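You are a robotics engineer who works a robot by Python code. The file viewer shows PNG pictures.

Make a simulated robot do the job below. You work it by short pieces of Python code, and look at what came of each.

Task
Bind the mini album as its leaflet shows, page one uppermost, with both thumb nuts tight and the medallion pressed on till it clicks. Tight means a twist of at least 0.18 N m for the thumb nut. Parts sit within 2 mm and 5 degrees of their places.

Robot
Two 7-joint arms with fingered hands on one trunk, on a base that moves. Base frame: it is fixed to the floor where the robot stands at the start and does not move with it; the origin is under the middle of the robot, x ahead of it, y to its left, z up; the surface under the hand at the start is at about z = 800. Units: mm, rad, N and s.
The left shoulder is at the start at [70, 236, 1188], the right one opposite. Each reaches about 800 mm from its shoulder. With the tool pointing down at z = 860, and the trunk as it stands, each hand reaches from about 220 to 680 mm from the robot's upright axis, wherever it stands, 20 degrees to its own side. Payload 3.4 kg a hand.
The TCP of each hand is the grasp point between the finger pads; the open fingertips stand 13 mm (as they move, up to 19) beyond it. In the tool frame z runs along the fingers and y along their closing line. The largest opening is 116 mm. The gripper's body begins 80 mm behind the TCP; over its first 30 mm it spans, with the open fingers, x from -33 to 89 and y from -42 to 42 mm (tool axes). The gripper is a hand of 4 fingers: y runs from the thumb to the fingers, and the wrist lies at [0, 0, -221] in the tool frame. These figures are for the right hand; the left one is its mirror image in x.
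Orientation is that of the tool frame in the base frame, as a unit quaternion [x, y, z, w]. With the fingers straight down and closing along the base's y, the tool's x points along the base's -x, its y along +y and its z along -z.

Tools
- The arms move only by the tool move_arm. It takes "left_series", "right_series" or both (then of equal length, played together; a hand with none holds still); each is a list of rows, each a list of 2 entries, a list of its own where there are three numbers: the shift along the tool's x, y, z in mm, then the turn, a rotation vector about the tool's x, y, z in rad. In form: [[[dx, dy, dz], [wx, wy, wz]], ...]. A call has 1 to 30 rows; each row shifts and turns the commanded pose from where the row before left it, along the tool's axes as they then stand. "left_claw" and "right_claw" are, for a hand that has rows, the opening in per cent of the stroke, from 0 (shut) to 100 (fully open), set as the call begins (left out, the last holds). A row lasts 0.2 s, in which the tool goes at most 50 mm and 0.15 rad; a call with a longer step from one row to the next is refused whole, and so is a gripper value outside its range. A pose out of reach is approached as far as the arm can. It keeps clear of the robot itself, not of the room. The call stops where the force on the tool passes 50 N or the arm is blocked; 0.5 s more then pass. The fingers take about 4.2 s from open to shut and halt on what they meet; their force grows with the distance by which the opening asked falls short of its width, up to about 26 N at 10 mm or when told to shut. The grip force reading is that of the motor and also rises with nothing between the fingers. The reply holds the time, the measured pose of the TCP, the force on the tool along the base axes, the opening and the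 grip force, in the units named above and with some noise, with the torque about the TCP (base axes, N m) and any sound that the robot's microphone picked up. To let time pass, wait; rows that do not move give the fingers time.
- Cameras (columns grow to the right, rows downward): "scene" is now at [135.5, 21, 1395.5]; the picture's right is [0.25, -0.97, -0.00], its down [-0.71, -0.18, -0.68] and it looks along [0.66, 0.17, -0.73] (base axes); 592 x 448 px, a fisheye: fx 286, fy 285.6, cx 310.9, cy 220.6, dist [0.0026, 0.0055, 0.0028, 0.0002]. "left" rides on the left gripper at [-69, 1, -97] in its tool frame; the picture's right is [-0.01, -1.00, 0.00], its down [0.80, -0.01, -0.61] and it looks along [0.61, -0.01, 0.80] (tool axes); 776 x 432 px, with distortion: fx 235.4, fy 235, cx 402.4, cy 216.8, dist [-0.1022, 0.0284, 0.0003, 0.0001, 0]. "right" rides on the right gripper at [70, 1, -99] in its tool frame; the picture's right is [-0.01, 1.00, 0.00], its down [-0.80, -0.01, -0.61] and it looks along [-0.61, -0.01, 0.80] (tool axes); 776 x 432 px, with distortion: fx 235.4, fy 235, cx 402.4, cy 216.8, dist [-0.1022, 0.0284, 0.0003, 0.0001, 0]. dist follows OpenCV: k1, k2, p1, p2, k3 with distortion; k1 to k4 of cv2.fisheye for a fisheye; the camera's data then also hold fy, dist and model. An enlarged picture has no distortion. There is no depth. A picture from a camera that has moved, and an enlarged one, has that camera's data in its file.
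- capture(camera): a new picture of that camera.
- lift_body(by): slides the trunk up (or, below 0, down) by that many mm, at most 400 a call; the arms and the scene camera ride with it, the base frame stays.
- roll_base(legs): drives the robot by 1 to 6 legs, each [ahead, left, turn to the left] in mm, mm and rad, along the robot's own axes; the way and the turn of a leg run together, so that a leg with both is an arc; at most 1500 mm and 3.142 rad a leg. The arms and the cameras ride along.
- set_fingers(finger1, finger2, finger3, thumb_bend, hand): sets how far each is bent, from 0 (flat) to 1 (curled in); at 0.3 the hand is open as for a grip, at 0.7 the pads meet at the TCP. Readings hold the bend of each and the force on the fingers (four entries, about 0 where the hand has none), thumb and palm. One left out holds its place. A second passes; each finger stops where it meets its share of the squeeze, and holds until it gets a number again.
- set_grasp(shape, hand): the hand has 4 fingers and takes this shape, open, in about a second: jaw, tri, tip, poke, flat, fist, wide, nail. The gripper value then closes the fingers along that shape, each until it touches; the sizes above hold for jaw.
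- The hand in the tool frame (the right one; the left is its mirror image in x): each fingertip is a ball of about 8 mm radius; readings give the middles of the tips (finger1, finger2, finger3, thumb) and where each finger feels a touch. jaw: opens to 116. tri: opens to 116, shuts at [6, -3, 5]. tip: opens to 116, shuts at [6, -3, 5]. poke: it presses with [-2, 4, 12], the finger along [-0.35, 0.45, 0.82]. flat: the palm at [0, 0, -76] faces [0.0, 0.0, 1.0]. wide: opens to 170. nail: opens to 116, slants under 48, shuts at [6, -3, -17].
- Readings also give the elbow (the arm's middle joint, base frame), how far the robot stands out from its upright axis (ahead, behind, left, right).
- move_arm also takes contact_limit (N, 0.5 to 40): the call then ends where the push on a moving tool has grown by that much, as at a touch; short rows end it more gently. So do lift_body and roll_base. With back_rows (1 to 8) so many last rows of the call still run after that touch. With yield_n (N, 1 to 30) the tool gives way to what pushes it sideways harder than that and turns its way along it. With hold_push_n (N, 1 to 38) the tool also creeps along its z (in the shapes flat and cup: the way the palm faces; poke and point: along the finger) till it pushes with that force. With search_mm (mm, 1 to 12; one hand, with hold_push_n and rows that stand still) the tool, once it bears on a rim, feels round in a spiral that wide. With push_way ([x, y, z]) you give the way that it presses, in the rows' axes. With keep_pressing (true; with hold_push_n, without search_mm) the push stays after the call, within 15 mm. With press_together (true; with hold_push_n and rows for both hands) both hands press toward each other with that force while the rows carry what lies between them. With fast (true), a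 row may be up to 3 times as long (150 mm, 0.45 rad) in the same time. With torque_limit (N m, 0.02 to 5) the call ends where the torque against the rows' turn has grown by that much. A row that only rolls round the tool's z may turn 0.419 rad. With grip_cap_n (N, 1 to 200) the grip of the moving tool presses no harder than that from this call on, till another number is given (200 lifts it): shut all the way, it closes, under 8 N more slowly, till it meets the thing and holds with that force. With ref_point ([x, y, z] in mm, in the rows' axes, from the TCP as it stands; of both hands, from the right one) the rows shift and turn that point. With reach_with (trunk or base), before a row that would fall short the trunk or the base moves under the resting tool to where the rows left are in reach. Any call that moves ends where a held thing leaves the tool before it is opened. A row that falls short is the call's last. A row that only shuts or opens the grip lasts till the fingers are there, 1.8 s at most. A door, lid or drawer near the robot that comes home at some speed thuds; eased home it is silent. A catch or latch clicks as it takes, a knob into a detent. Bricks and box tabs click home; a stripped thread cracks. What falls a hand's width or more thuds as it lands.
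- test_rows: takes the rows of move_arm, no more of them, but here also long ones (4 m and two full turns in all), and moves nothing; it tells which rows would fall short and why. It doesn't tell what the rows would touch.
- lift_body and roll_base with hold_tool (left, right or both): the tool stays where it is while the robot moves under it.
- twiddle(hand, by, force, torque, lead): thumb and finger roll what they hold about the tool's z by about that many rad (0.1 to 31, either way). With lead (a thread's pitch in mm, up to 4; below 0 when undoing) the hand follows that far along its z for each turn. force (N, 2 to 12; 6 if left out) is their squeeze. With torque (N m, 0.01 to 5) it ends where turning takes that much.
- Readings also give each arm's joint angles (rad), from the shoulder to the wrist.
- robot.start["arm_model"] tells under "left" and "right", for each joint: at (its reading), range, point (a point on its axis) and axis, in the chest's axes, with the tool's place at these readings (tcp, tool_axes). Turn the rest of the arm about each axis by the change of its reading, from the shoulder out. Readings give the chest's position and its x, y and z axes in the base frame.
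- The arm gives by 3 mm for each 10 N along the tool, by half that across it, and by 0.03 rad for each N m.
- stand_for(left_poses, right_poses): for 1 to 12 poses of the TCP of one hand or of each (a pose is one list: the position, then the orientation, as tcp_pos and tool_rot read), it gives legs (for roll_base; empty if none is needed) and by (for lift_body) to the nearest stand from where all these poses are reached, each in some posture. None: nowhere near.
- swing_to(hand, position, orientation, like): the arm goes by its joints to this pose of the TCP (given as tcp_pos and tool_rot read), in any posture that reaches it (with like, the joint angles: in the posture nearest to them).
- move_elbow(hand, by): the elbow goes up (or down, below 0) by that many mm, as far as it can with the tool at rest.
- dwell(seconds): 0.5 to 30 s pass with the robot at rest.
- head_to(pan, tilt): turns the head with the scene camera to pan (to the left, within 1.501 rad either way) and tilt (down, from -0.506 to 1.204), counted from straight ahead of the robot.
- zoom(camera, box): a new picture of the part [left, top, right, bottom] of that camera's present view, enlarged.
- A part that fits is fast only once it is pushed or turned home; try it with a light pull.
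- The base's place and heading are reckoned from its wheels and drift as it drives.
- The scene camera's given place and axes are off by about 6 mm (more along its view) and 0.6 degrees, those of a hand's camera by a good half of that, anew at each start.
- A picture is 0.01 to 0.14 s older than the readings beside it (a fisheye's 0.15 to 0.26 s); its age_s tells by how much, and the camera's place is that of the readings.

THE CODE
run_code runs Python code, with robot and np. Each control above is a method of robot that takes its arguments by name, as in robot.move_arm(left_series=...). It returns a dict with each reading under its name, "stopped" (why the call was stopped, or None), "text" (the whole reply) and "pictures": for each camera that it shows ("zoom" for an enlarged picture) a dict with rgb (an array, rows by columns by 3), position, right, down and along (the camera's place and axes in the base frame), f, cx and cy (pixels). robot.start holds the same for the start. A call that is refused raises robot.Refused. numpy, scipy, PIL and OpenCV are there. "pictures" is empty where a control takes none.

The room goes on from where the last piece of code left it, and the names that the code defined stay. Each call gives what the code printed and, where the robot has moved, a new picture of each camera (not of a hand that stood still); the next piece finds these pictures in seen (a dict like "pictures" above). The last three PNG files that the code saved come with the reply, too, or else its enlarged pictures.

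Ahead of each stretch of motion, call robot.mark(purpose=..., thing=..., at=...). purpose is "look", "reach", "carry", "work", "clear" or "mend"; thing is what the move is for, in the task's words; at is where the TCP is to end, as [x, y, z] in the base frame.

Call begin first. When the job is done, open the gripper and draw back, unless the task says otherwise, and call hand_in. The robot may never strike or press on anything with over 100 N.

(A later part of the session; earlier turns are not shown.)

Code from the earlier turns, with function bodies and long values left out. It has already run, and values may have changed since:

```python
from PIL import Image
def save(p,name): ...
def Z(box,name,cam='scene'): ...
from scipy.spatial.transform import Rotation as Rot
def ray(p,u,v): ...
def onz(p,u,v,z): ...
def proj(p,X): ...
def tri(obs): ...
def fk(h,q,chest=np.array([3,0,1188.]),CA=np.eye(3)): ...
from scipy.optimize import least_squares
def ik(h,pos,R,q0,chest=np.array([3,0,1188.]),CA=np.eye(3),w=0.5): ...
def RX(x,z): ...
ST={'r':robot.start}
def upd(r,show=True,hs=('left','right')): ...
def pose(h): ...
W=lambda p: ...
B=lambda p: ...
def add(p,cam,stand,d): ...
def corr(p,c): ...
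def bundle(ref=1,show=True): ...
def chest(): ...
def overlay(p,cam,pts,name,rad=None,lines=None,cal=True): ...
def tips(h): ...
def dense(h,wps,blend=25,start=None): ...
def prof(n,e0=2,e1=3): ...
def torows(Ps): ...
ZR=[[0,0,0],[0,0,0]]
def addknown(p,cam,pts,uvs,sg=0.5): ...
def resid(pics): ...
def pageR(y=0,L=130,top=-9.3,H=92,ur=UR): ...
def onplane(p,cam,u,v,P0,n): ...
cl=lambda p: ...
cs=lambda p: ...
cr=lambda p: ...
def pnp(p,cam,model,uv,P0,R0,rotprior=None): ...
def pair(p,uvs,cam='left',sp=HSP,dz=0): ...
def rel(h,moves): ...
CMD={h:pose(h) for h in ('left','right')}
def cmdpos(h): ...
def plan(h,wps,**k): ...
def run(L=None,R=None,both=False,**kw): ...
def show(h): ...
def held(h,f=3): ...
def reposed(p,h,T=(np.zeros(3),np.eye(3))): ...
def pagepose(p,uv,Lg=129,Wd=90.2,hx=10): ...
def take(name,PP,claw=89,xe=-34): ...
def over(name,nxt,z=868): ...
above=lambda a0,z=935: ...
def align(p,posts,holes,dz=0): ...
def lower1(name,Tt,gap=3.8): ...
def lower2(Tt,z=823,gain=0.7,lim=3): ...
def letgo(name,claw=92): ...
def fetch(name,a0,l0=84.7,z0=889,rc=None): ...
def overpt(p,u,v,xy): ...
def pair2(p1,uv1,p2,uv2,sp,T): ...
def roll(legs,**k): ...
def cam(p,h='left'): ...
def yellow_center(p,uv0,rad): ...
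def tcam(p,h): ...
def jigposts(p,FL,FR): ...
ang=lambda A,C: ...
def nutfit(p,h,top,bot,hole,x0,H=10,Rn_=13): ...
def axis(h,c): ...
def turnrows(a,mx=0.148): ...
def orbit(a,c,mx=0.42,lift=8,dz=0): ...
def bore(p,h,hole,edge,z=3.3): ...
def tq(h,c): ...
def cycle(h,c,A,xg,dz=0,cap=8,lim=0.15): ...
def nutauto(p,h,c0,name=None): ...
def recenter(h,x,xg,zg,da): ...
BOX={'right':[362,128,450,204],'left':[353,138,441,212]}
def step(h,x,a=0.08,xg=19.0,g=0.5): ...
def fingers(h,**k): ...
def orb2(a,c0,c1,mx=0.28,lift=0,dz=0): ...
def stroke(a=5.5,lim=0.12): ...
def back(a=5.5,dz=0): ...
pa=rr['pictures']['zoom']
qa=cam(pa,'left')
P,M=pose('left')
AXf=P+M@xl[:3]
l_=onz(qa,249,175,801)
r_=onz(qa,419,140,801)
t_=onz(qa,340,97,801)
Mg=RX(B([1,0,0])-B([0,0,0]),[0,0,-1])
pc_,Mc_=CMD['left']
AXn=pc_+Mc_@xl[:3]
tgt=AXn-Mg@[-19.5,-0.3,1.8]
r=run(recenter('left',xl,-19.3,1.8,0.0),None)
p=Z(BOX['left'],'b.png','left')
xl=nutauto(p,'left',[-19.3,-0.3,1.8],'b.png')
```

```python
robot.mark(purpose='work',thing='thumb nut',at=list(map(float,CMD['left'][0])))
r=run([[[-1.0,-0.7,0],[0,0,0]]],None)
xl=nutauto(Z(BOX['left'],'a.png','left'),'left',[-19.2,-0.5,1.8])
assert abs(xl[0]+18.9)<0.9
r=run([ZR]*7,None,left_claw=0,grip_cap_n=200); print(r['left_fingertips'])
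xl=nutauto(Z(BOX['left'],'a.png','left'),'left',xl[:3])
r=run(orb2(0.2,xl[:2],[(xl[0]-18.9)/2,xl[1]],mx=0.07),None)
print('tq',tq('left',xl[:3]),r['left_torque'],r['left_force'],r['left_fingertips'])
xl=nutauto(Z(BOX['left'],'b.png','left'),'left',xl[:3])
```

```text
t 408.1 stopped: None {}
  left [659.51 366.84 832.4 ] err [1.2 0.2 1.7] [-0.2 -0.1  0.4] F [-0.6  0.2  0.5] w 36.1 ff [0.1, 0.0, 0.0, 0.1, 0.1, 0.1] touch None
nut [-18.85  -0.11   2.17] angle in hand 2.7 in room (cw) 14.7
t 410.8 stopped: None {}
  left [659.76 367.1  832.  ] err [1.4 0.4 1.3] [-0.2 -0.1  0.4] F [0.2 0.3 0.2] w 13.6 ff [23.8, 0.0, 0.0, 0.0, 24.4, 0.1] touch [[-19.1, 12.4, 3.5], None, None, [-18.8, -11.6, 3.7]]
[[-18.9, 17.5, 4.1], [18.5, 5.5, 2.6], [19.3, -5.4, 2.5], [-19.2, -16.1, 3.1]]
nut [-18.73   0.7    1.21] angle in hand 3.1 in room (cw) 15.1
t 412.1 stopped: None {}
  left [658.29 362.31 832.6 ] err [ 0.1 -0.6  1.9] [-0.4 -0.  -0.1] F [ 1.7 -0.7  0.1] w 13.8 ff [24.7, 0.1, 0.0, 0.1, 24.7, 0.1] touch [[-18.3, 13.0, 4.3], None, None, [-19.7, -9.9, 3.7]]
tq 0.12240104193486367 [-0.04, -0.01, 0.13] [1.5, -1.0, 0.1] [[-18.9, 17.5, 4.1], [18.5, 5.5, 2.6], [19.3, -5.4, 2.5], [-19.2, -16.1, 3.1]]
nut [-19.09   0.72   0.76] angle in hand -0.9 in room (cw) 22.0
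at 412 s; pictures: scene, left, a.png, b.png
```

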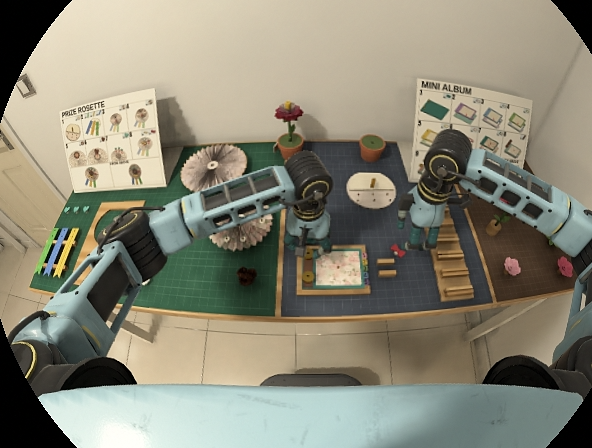

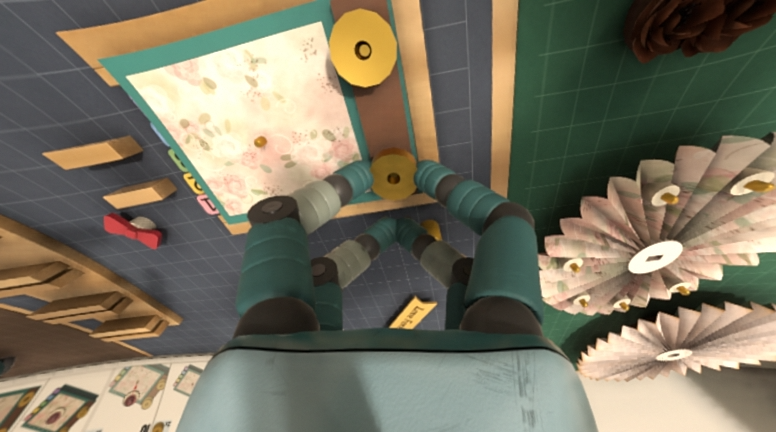

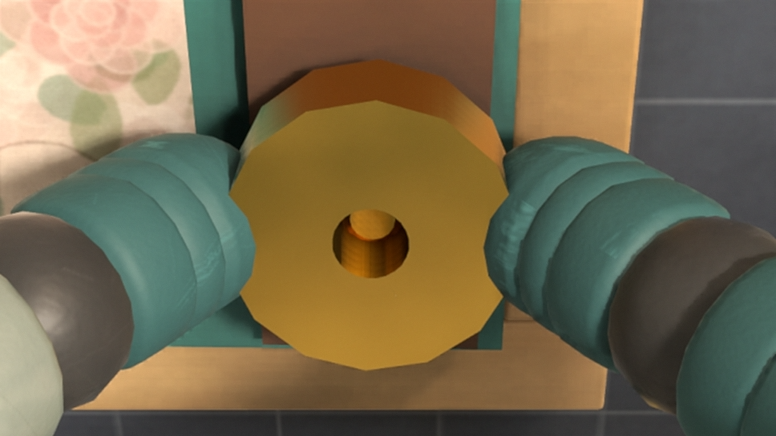

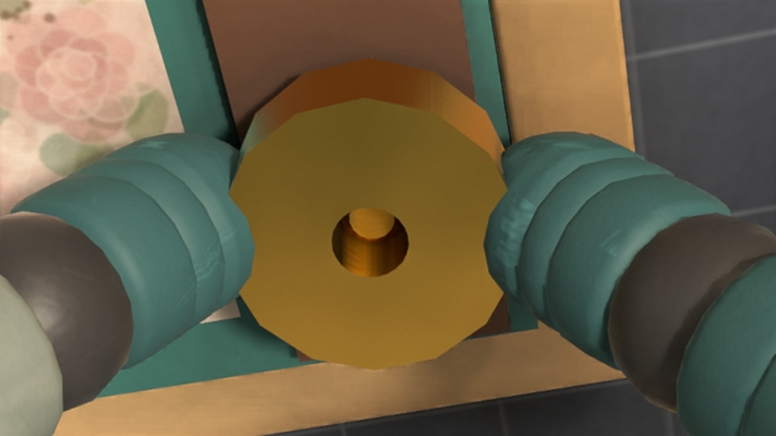

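```python
for i in range(4):
    r=run(orb2(0.17,xl[:2],[(xl[0]-18.9)/2,xl[1]],mx=0.07),None)
    t_=tq('left',xl[:3]); print('tq %.3f'%t_,r['left_torque'],r['left_force'],r['left_fingertips'])
    if t_>=0.24 or np.linalg.norm(r['left_force'])>6 or r['stopped']: break
    xl=nutauto(Z(BOX['left'],'b.png','left'),'left',xl[:3])
    if abs(xl[0]+18.9)>1.5 or np.degrees(xl[3])<-9 or np.degrees(xl[3])>6: break
xl=nutauto(Z(BOX['left'],'b.png','left'),'left',xl[:3])
```

```text
t 413.3 stopped: None {}
  left [657.14 360.44 830.2 ] err [-0.2  0.6 -0.5] [-0.4 -0.2 -0.1] F [ 2.3 -1.  -0.1] w 13.8 ff [24.8, 0.0, 0.0, 0.0, 25.2, 0.0] touch [[-18.9, 13.0, 4.6], None, None, [-18.6, -11.1, 3.3]]
tq 0.157 [-0.02, -0.04, 0.16] [2.1, -1.4, -0.1] [[-18.9, 17.5, 4.1], [18.5, 5.5, 2.6], [19.3, -5.4, 2.5], [-19.2, -16.1, 3.1]]
nut [-18.53   0.63   1.06] angle in hand -1.3 in room (cw) 5.6
t 414.5 stopped: None {}
  left [655.97 358.16 831.4 ] err [-0.2  1.3  0.7] [-0.3 -0.1 -0.1] F [ 1.4  0.1 -0.3] w 13.8 ff [25.2, 0.0, 0.1, 0.0, 26.1, 0.0] touch [[-19.1, 13.1, 3.9], None, None, [-17.0, -10.7, 3.2]]
tq 0.224 [-0.02, 0.03, 0.21] [1.4, -0.2, -0.3] [[-18.9, 17.5, 4.1], [18.5, 5.5, 2.6], [19.3, -5.4, 2.5], [-19.2, -16.1, 3.1]]
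nut [-18.64   0.6    1.02] angle in hand -2.7 in room (cw) 13.9
t 415.6 stopped: None {}
  left [655.36 353.14 830.7 ] err [ 0.9 -1.  -0. ] [-0.2  0.1 -0.3] F [2.6 0.4 0.3] w 13.8 ff [28.1, 0.0, 0.0, 0.0, 27.6, 0.0] touch [[-20.3, 13.9, 5.8], None, None, [-18.7, -12.2, 4.0]]
tq 0.376 [-0.1, -0.01, 0.34] [2.6, -0.1, 0.3] [[-18.9, 17.5, 4.1], [18.5, 5.5, 2.6], [19.3, -5.4, 2.5], [-19.2, -16.1, 3.1]]
nut [-19.09   0.54   1.4 ] angle in hand -4.7 in room (cw) 21.4
at 416 s; pictures: scene, left, b.png
```

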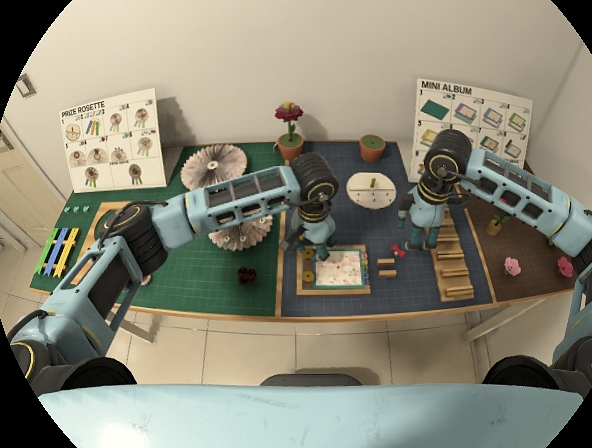

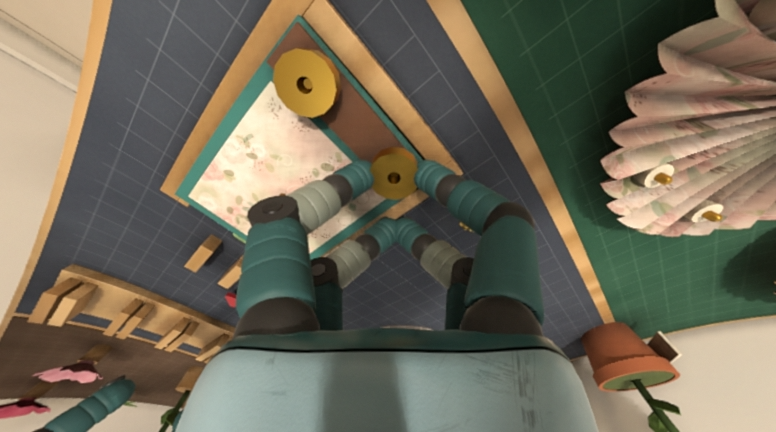

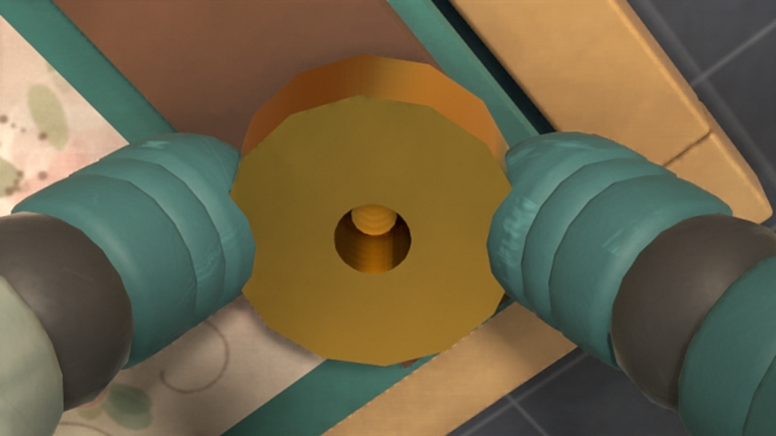

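```python
print([l for l in ST['r']['text'].split('\n') if 'sound' in l or 'hear' in l])
pc_,Mc_=CMD['left']
robot.mark(purpose='clear',thing='thumb nut',at=list(map(float,pc_+[0,0,35])))
r=run([ZR],None,left_claw=32)
p=Z(BOX['left'],'a.png','left'); xl=nutauto(p,'left',[-18.8,0,2.0])
r=run(plan('left',[(pc_+[0,0,35],Mc_)],step=20,e0=1,e1=1),None)
p2=Z([290,235,340,295],'b.png')
p3=Z([370,270,470,330],'c.png','right')
```

```text
[]
t 416.7 stopped: None {}
  left [656.06 353.69 831.1 ] err [ 1.6 -0.4  0.4] [-0.  -0.   0.2] F [ 0.8 -0.2 -0.2] w 38.9 ff [0.0, 0.0, 0.1, 0.0, 0.0, 0.0] touch None
nut [-18.21   0.27   1.91] angle in hand -4.8 in room (cw) 21.9
t 417.6 stopped: None {}
  left [655.   353.88 866.  ] err [ 0.5 -0.3  0.3] [0.1 0.1 0.3] F [ 0.6  0.6 -0.1] w 39.1 ff [0.0, 0.1, 0.0, 0.0, 0.0, 0.1] touch None
at 418 s; pictures: scene, left, a.png, b.png, c.png
```

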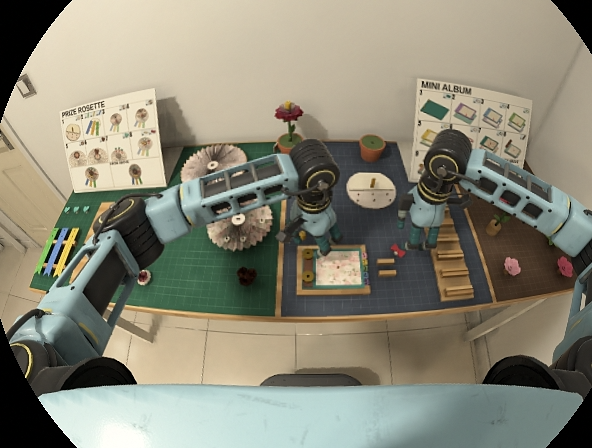

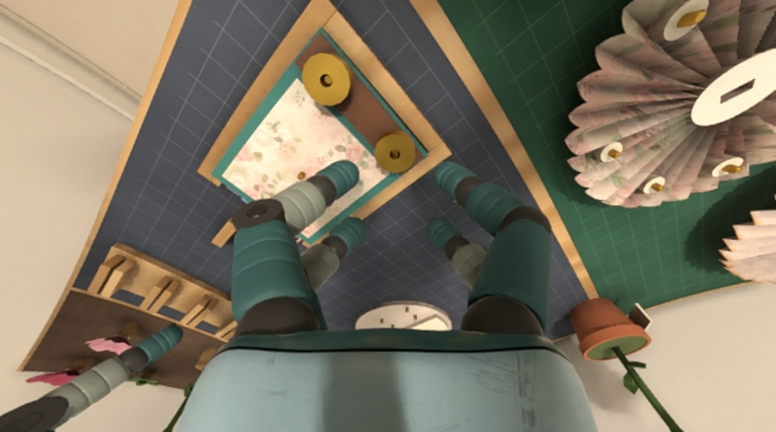

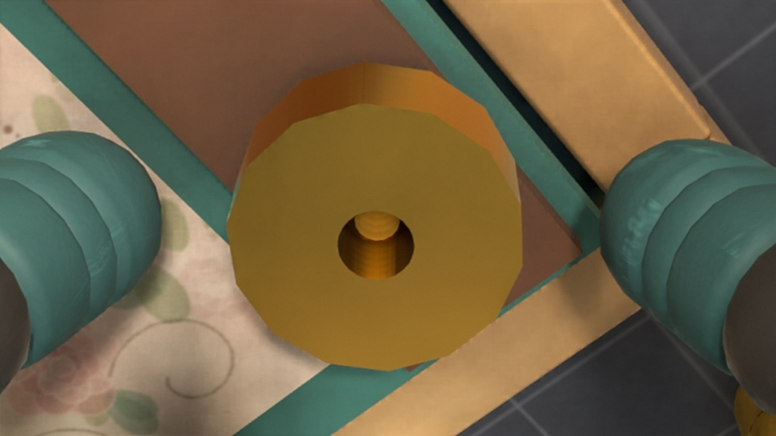

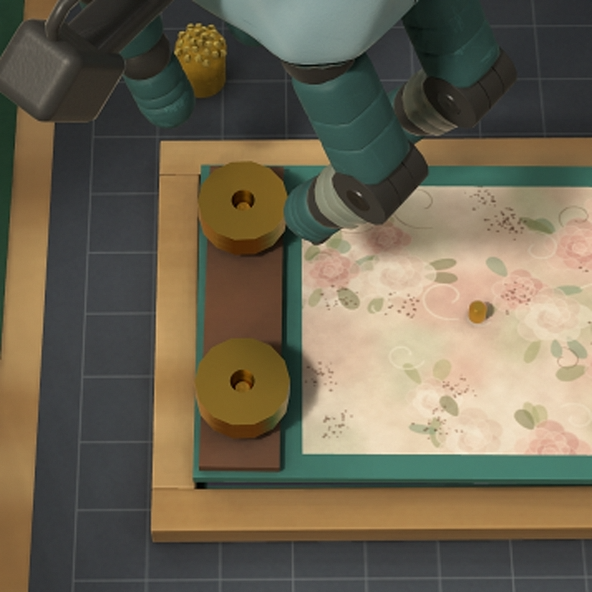

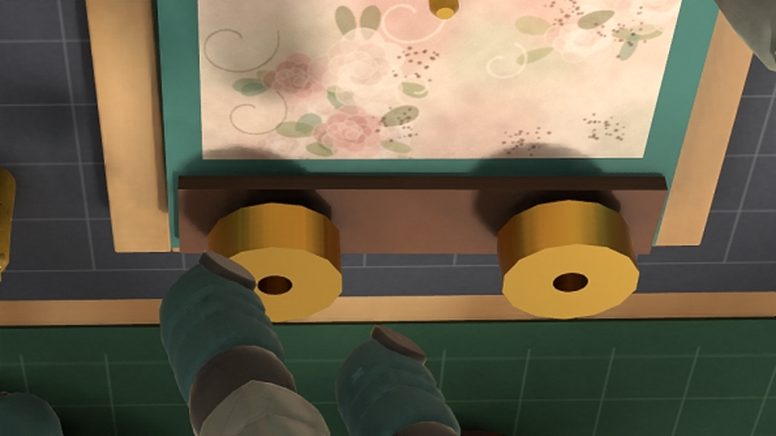

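```python
pn=Z([285,50,367,110],'a.png','left'); pf_=Z([360,128,430,178],'b.png','left')
```

```text
at 418 s; pictures: a.png, b.png
```

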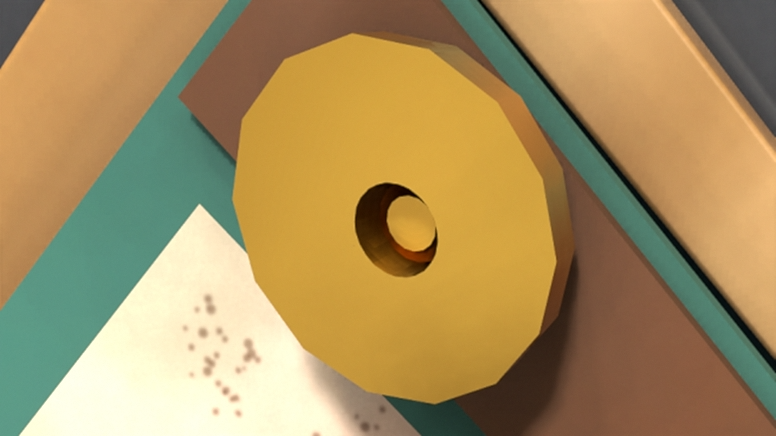

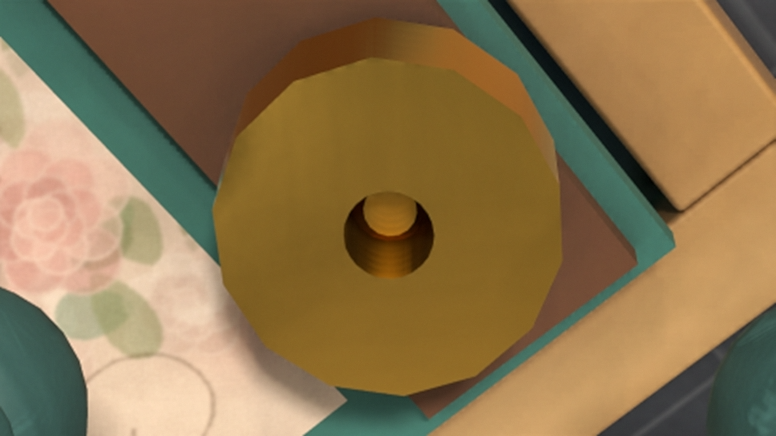

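```python
def depth(p,hole,tip,z):
    q=tcam(p,'left'); c=onz(q,*hole,z); o,d=ray(q,*tip)
    s=np.dot(c[:2]-o[:2],d[:2])/np.dot(d[:2],d[:2]); X=o+s*d; print(c,X,X[2]-z); return c
cn=depth(pn,(396.5,229.5),(411.7,223.5),36.8); cf=depth(pf_,(389,234.5),(390,211.5),36.8)
xn=nutauto(pn,'left',cn,'a.png'); xf=nutauto(pf_,'left',cf,'b.png'); print(np.linalg.norm(xn[:3]-xf[:3]))
P,M=pose('left'); print(W(P+M@xn[:3]),W(P+M@xf[:3]))
```

```text
[-59.68  37.57  36.8 ] [-59.63  37.55  41.52] 4.717713813026279
[-17.2    0.93  36.8 ] [-17.2    0.96  41.26] 4.461297312209979
nut [-59.7   37.4   35.98] angle in hand -3.6 in room (cw) 23.2
nut [-17.31   0.97  36.41] angle in hand -4.9 in room (cw) 21.8
55.893686251772294
[585.47 364.76 829.88] [641.36 364.48 829.56]
at 418 s; pictures: a.png, b.png
```

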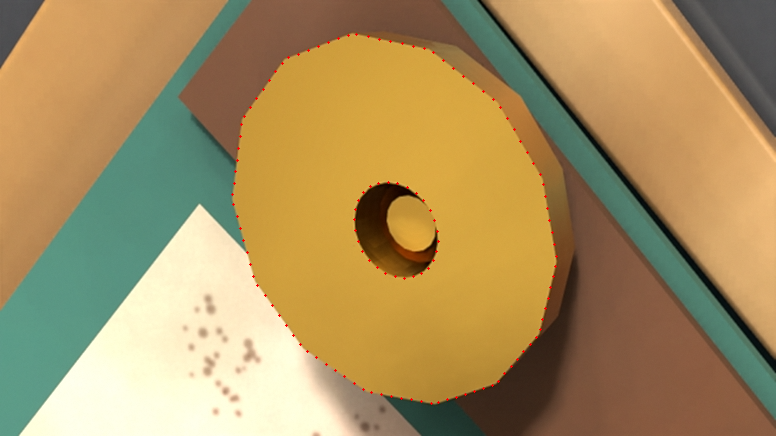

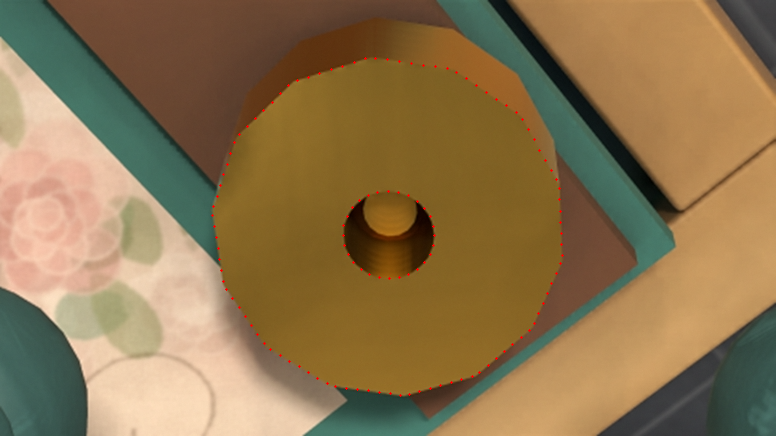

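```python
Mn=Mg@Rot.from_euler('z',np.radians(162.5)).as_matrix()
pc_,Mc_=CMD['left']; AXn=pc_+Mc_@xn[:3]; tgt=AXn-Mn@[-18.8,0.1,2.0]
robot.mark(purpose='reach',thing='thumb nut',at=list(map(float,tgt)))
def spin(h,p1,a,mx=0.40):
    p0,M0=CMD[h]; n=2
    while np.diff(prof(n,2,2)).max()*abs(a)>mx: n+=1
    return torows([(p0+(p1-p0)*t,M0@Rot.from_euler('z',a*t).as_matrix()) for t in prof(n,2,2)])
a_=Rot.from_matrix(Mc_.T@Mn).as_rotvec(); print(a_)
r=run(spin('left',tgt+[0,0,16],a_[2]),None,fast=True)
p=Z([355,128,437,196],'a.png','left'); xl=nutauto(p,'left',[-18.8,0.1,18.0],'a.png')
```

```text
[-0.    0.    2.13]
t 419.6 stopped: None {}
  left [567.49 359.65 849.3 ] err [0.5 0.7 1.5] [0.1 0.  0.3] F [0.1 0.1 0.1] w 39.1 ff [0.0, 0.0, 0.0, 0.0, 0.0, 0.0] touch None
nut [-18.22   1.23  19.03] angle in hand 3.2 in room (cw) 23.2
at 420 s; pictures: scene, left, a.png
```

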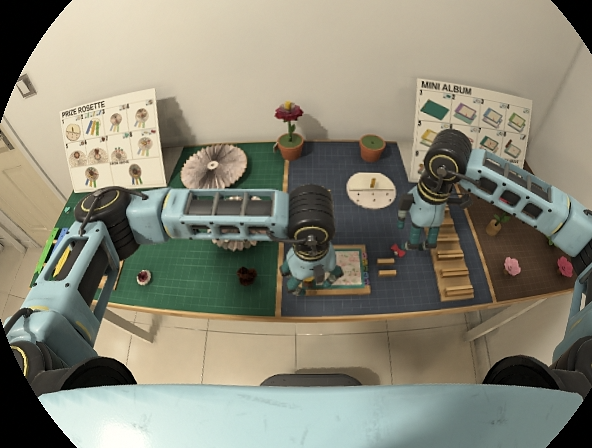

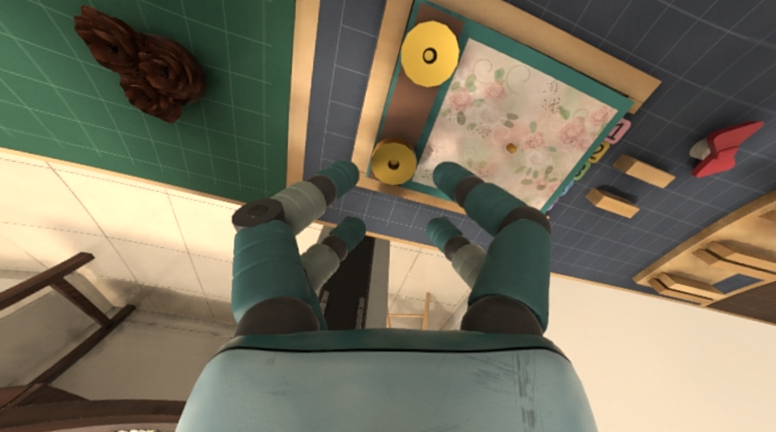

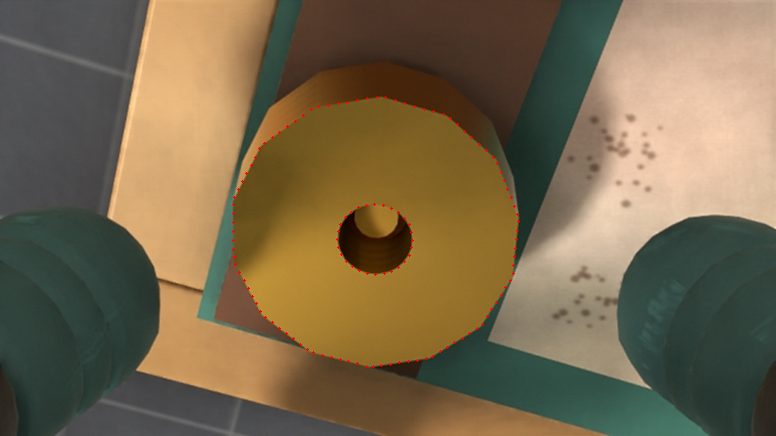

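```python
x_=xl.copy(); x_[1]-=0.5
r=run(recenter('left',x_,-18.8,2.1,0.0),None)
p=Z(BOX['left'],'a.png','left'); xl=nutauto(p,'left',[-18.8,0.2,2.0])
if abs(xl[0]+18.8)>0.7 or abs(xl[1]-0.3)>1.2:
    r=run([[[float(xl[0]+18.8),float(xl[1]-0.3),0],[0,0,0]]],None)
    p=Z(BOX['left'],'a.png','left'); xl=nutauto(p,'left',[-18.8,0.2,2.0])
assert abs(xl[0]+18.8)<0.9 and xl[2]<2.9
robot.mark(purpose='work',thing='thumb nut',at=list(map(float,CMD['left'][0])))
r=run([ZR]*7,None,left_claw=0); print(r['left_fingertips'])
xl[1]=0.5
for a_ in (0.13,0.07,0.07,0.07,0.07):
    r=run(orb2(a_,xl[:2],[(xl[0]-18.9)/2,xl[1]],mx=0.07),None)
    t_=tq('left',xl[:3]); print('tq %.3f'%t_,r['left_torque'],r['left_force'])
    xl=nutauto(Z(BOX['left'],'b.png','left'),'left',xl[:3])
    if t_>=0.26 or np.linalg.norm(r['left_force'])>6 or r['stopped']: break
    if abs(xl[0]+18.9)>1.5 or np.degrees(xl[3])<-9 or np.degrees(xl[3])>6: break
```

```text
t 420.4 stopped: None {}
  left [567.45 360.36 832.5 ] err [1.4 0.6 1.7] [0.1 0.1 0.3] F [-0.  -0.4  0.3] w 39.1 ff [0.1, 0.0, 0.1, 0.0, 0.0, 0.1] touch None
nut [-18.89   0.61   1.75] angle in hand 3.5 in room (cw) 23.5
t 423.7 stopped: None {}
  left [565.2 359.9 833.2] err [-0.9  0.1  2.4] [-0.   0.3  0.2] F [-1.  -0.4  0. ] w 14.3 ff [22.5, 0.0, 0.0, 0.0, 22.4, 0.1] touch [[-21.3, 13.2, 3.3], None, None, [-20.1, -12.1, 2.6]]
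[[-18.9, 18.1, 4.4], [18.8, 4.6, 4.5], [18.7, -4.8, 3.6], [-17.8, -16.0, 2.8]]
t 424.8 stopped: None {}
  left [565.6  361.92 831.4 ] err [ 0.2 -0.2  0.6] [0.3 0.3 0.3] F [-0.4 -0.3  0.5] w 14.4 ff [23.7, 0.1, 0.1, 0.0, 24.3, 0.1] touch [[-18.4, 13.0, 4.1], None, None, [-18.8, -12.3, 2.9]]
tq -0.006 [0.05, 0.05, -0.01] [-0.4, -0.2, 0.5]
nut [-20.05   0.2    0.09] angle in hand -4.5 in room (cw) 22.9
t 425.3 stopped: None {}
  left [565.25 363.17 831.  ] err [-0.1 -0.3  0.2] [ 0.   0.3 -0.2] F [-0.3 -1.   0.2] w 14.4 ff [22.7, 0.0, 0.0, 0.0, 23.2, 0.0] touch [[-18.2, 12.8, 4.0], None, None, [-19.0, -12.6, 3.2]]
tq 0.059 [0.05, 0.02, 0.04] [-0.5, -0.9, 0.2]
nut [-19.98   0.35   0.53] angle in hand -7.6 in room (cw) 23.4
t 426.0 stopped: None {}
  left [565.03 363.74 832.5 ] err [-0.4 -1.2  1.7] [-0.1  0.5 -0.2] F [-0.4 -1.5 -1.4] w 14.3 ff [22.3, 0.1, 0.1, 0.1, 23.0, 0.0] touch [[-17.6, 12.4, 3.9], None, None, [-18.3, -10.6, 2.7]]
tq 0.130 [-0.01, 0.02, 0.1] [-0.7, -1.4, -1.4]
nut [-20.08   0.38   0.55] angle in hand -11.7 in room (cw) 23.3
at 426 s; pictures: scene, left, a.png, b.png
```

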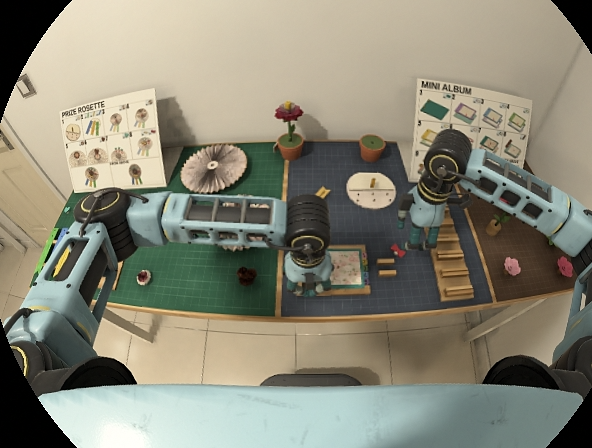

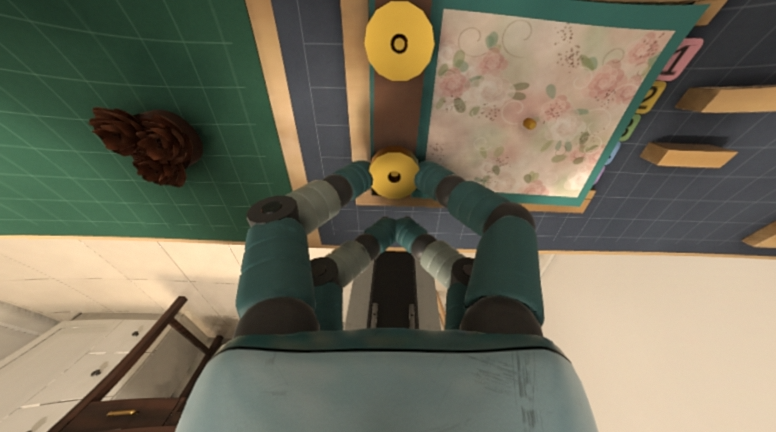

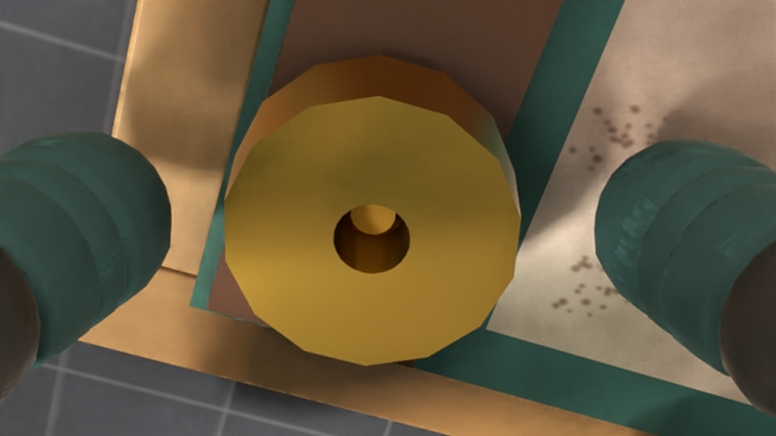

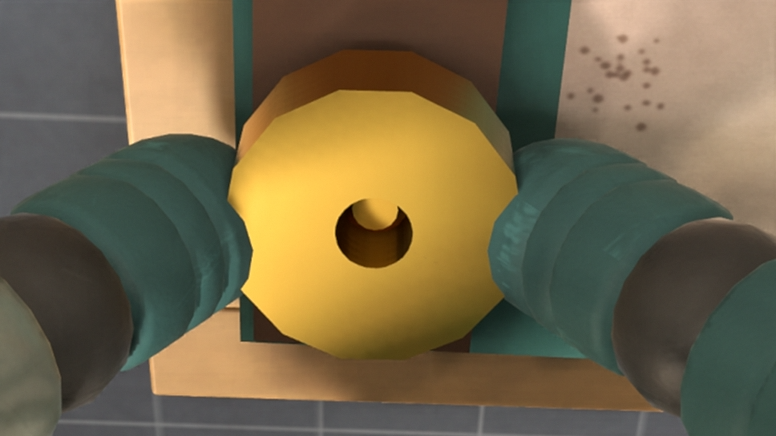

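```python
p2=Z([285,225,385,305],'b.png')
p3=Z([330,200,510,330],'c.png','right')
```

```text
at 426 s; pictures: b.png, c.png
```

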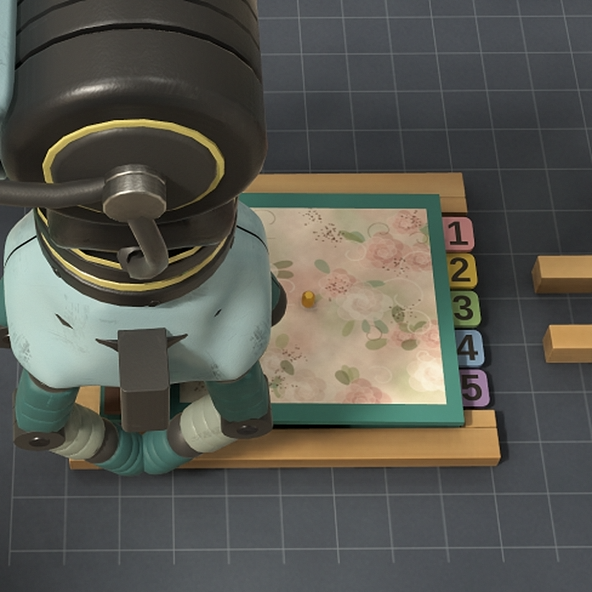

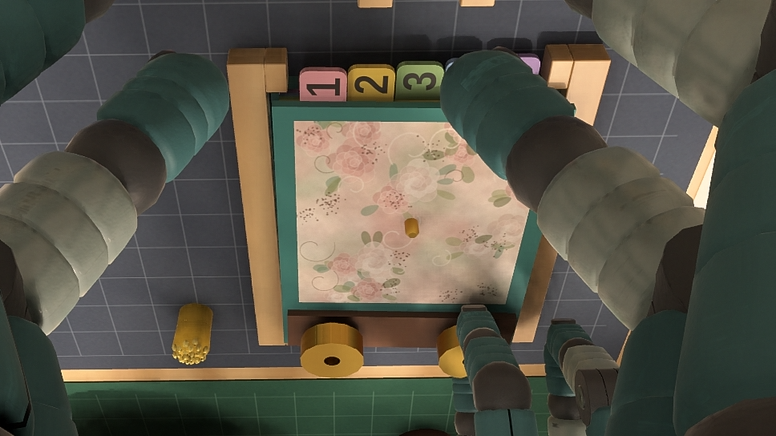

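```python
for a_ in (0.1,0.07,0.07,0.07,0.07):
    r=run(orb2(a_,xl[:2],[(xl[0]-19.2)/2,xl[1]],mx=0.07),None)
    t_=tq('left',xl[:3]); print('tq %.3f'%t_,r['left_torque'],r['left_force'],r['left_fingertips'])
    xl=nutauto(Z(BOX['left'],'b.png','left'),'left',xl[:3])
    if t_>=0.26 or np.linalg.norm(r['left_force'])>6 or r['stopped']: break
    if abs(xl[0]+19.2)>2.0: break
```

```text
t 426.7 stopped: None {}
  left [564.57 367.02 831.5 ] err [-1.   0.1  0.7] [ 0.2  0.3 -0.1] F [ 0.3  0.2 -0.3] w 14.3 ff [23.5, 0.1, 0.0, 0.0, 23.3, 0.0] touch [[-18.8, 13.8, 3.9], None, None, [-18.6, -11.2, 3.2]]
tq 0.187 [0.07, 0.04, 0.19] [0.3, 0.1, -0.3] [[-18.7, 17.2, 3.5], [18.8, 4.6, 4.5], [18.7, -4.8, 3.6], [-19.9, -15.4, 3.0]]
nut [-20.1    0.47   0.46] angle in hand 8.8 in room (cw) 23.8
t 427.3 stopped: None {}
  left [564.98 367.   832.3 ] err [-0.8 -1.3  1.5] [ 0.5  0.4 -0.5] F [-0.1 -1.4 -0.5] w 14.3 ff [23.2, 0.0, 0.0, 0.0, 24.7, 0.1] touch [[-18.9, 12.8, 3.7], None, None, [-18.6, -11.9, 2.7]]
tq 0.277 [0.02, 0.02, 0.25] [-0.4, -1.3, -0.5] [[-18.7, 17.2, 3.5], [18.8, 4.6, 4.5], [18.7, -4.8, 3.6], [-19.9, -15.4, 3.0]]
nut [-20.14   0.5    0.68] angle in hand 5.2 in room (cw) 24.0
at 427 s; pictures: scene, left, b.png
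```

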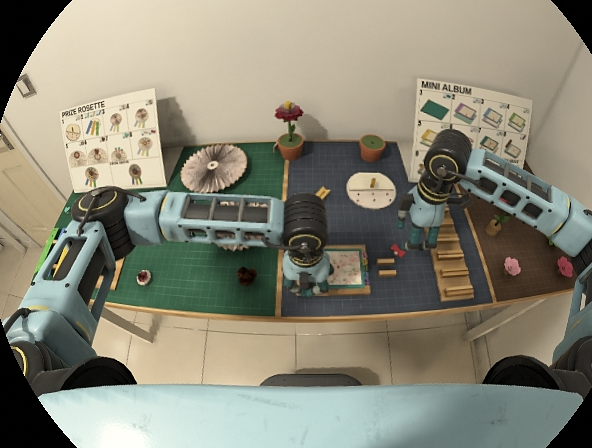

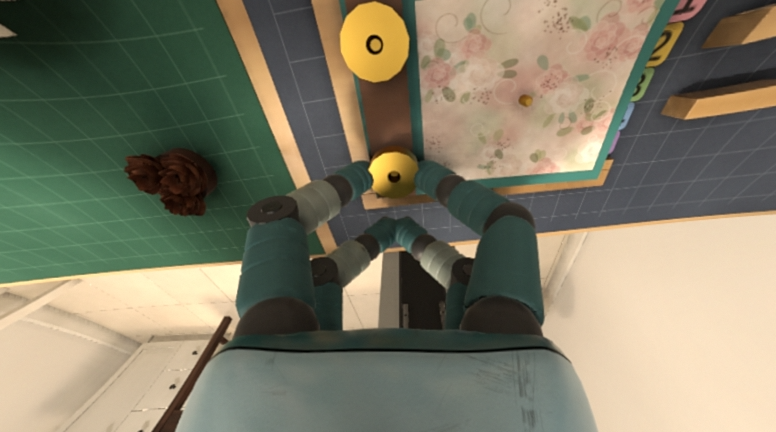

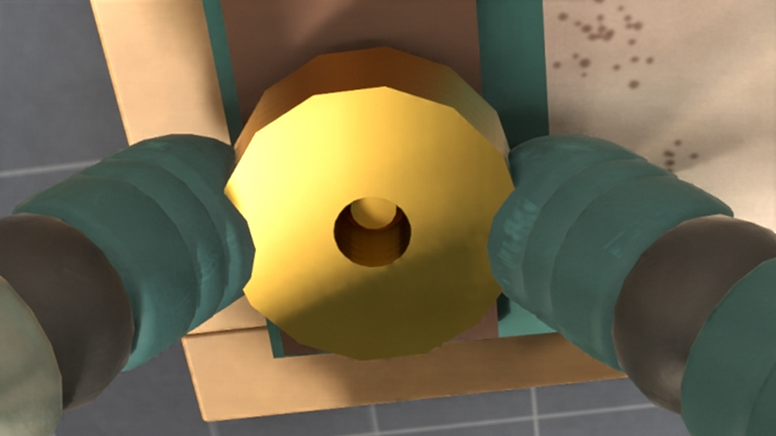

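```python
robot.mark(purpose='clear',thing='thumb nut',at=list(map(float,CMD['left'][0])))
r=run([ZR],None,left_claw=33)
xl=nutauto(Z(BOX['left'],'b.png','left'),'left',[-19.3,0.3,1.8])
pm=Z([128,258,164,294],'a.png')
pl=Z([410,75,540,200],'b.png')
pw=Z([90,200,210,320],'c.png')
import os; print(sorted(os.listdir('.')))
```

```text
t 428.6 stopped: None {}
  left [564.94 367.7  831.7 ] err [-0.9 -0.6  0.9] [ 0.5  0.3 -0.1] F [ 0.  -0.6 -0.5] w 37.7 ff [0.0, 0.1, 0.0, 0.0, 0.0, 0.0] touch None
nut [-19.38   0.01   2.25] angle in hand 4.6 in room (cw) 23.7
['.link', '.mark', '.new', '.shown', 'a.png', 'b.png', 'c.png', 'leaf.png', 'now.json', 'parts.png', 'pics', 'printed.txt']
at 429 s; pictures: scene, left, a.png, b.png, c.png
```

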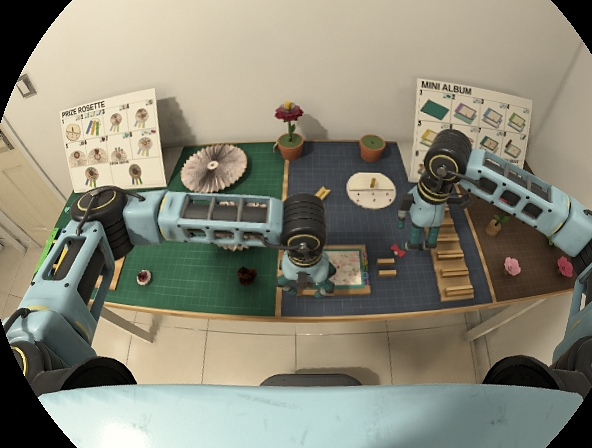

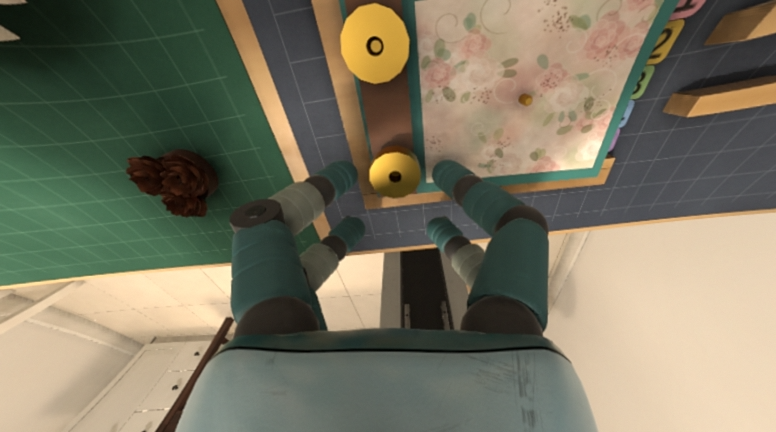

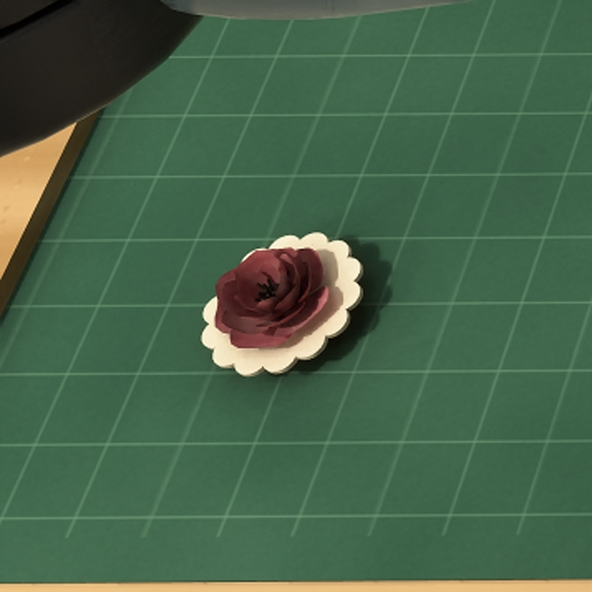

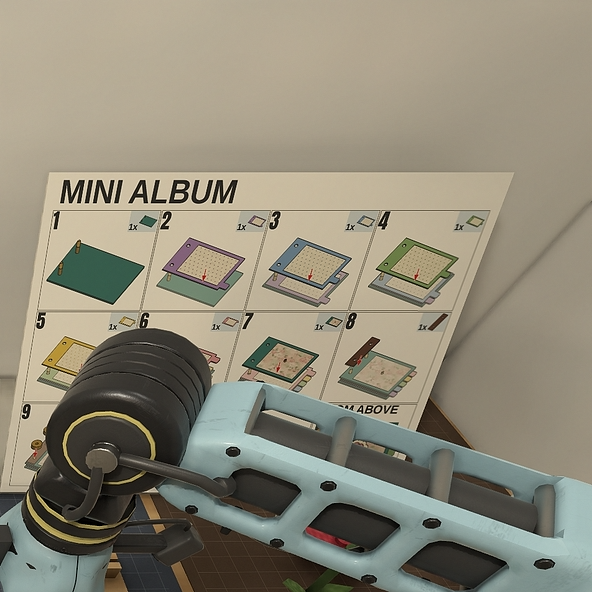

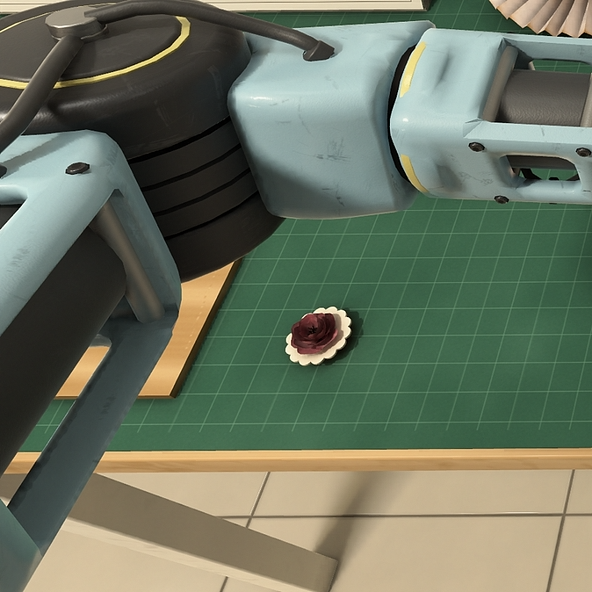

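```python
I=Image.open('leaf.png'); print(I.size); I.save('a.png')
ps=Z([500,80,552,120],'b.png','left')
q=cs(pm)
for z in (806,810,814):
    Pm=np.array([W(onz(q,u,v,z)) for u,v in [(317,232),(347,241),(363,268),(362,296),(348,323),(322,351),(285,373),(248,376),(217,366),(202,340),(204,310),(285,236)]])
    s=least_squares(lambda c:np.linalg.norm(Pm[:,:2]-c[:2],axis=1)-c[2],[577,774,20]); print(z,s.x,np.abs(s.fun).max(), W(onz(q,268,289,z+8)))
MEDQ=q
```

```text
(592, 592)
806 [578.05 775.63  21.49] 0.5440474591726598 [578.82 775.75 814.  ]
810 [576.36 772.77  21.35] 0.5403193237033008 [577.1  772.84 818.  ]
814 [574.67 769.91  21.2 ] 0.5365912658101308 [575.38 769.94 822.  ]
at 429 s; pictures: a.png, b.png
```

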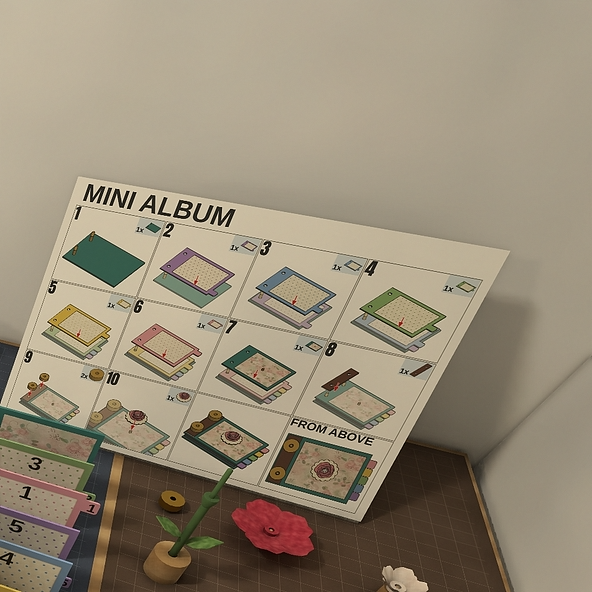

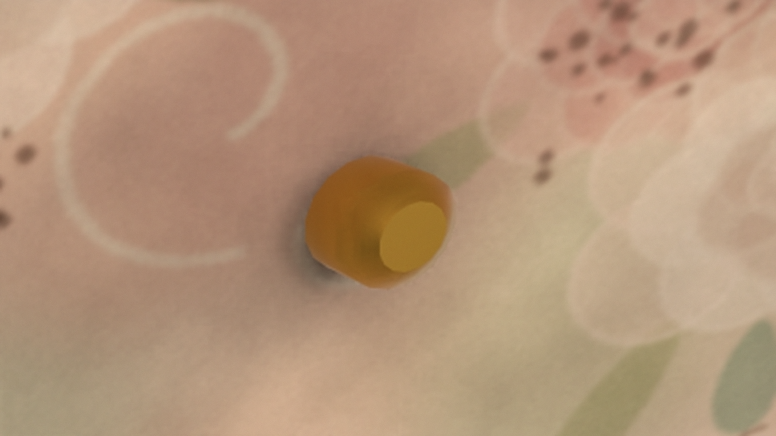

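```python
qs_=cam(ps,'left'); print('stud',W(onz(qs_,412,237,824)),W(onz(qs_,412,237,825.5)))
STUDRAY=ray(qs_,412,237)
Mm=Mg@Rot.from_euler('z',np.pi).as_matrix()
MED=B([576.8,773.5,809])
robot.mark(purpose='reach',thing='medallion',at=list(map(float,MED+[0,0,5])))
pc_,Mc_=CMD['left']
rows=plan('left',[(pc_+[0,0,55],Mc_),(B([574,700,887]),Mm),(MED+[0,0,36],Mm)],step=42)
print(len(rows),robot.test_rows(left_series=rows)['text'][:300])
p_,M_=CMD['left']
for d,w in rows: p_=p_+M_@np.array(d); M_=M_@Rot.from_rotvec(w).as_matrix(); print(W(p_))
```

```text
stud [613.03 301.32 824.  ] [613.39 302.07 825.5 ]
14 every row is in reach
left fingertips at the last pose, as now bent (base frame): [[745.0, 666.0, 840.0], [707.0, 673.0, 840.0], [696.0, 620.0, 840.0], [734.0, 612.0, 839.0]]
[565.81 368.3  844.19]
[565.84 369.58 870.8 ]
[566.66 402.85 885.95]
[567.65 442.92 886.1 ]
[568.64 483.   886.24]
[569.63 523.07 886.38]
[570.62 563.14 886.52]
[571.61 603.22 886.66]
[572.6  643.29 886.8 ]
[573.6  683.35 886.58]
[574.81 721.32 874.81]
[575.81 747.41 859.91]
[576.47 764.8  849.97]
[576.8 773.5 845. ]
at 429 s; pictures: scene
```

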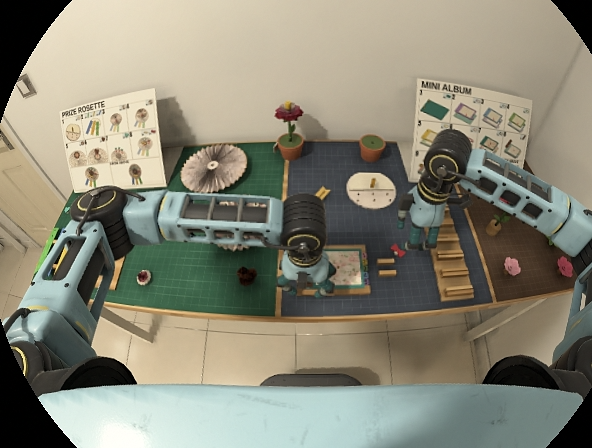

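```python
r=run(rows,None,left_claw=40)
ph=Z([300,150,490,260],'a.png','left')
pm2=Z([120,250,172,302],'b.png')
```

```text
t 432.6 stopped: None {}
  left [579.01 772.03 844.8 ] err [ 2.2 -1.5 -0.2] [0.4 0.2 0.2] F [-0.5 -0.4  0. ] w 46.0 ff [0.0, 0.1, 0.0, 0.0, 0.0, 0.0] touch None
at 433 s; pictures: scene, left, a.png, b.png
```

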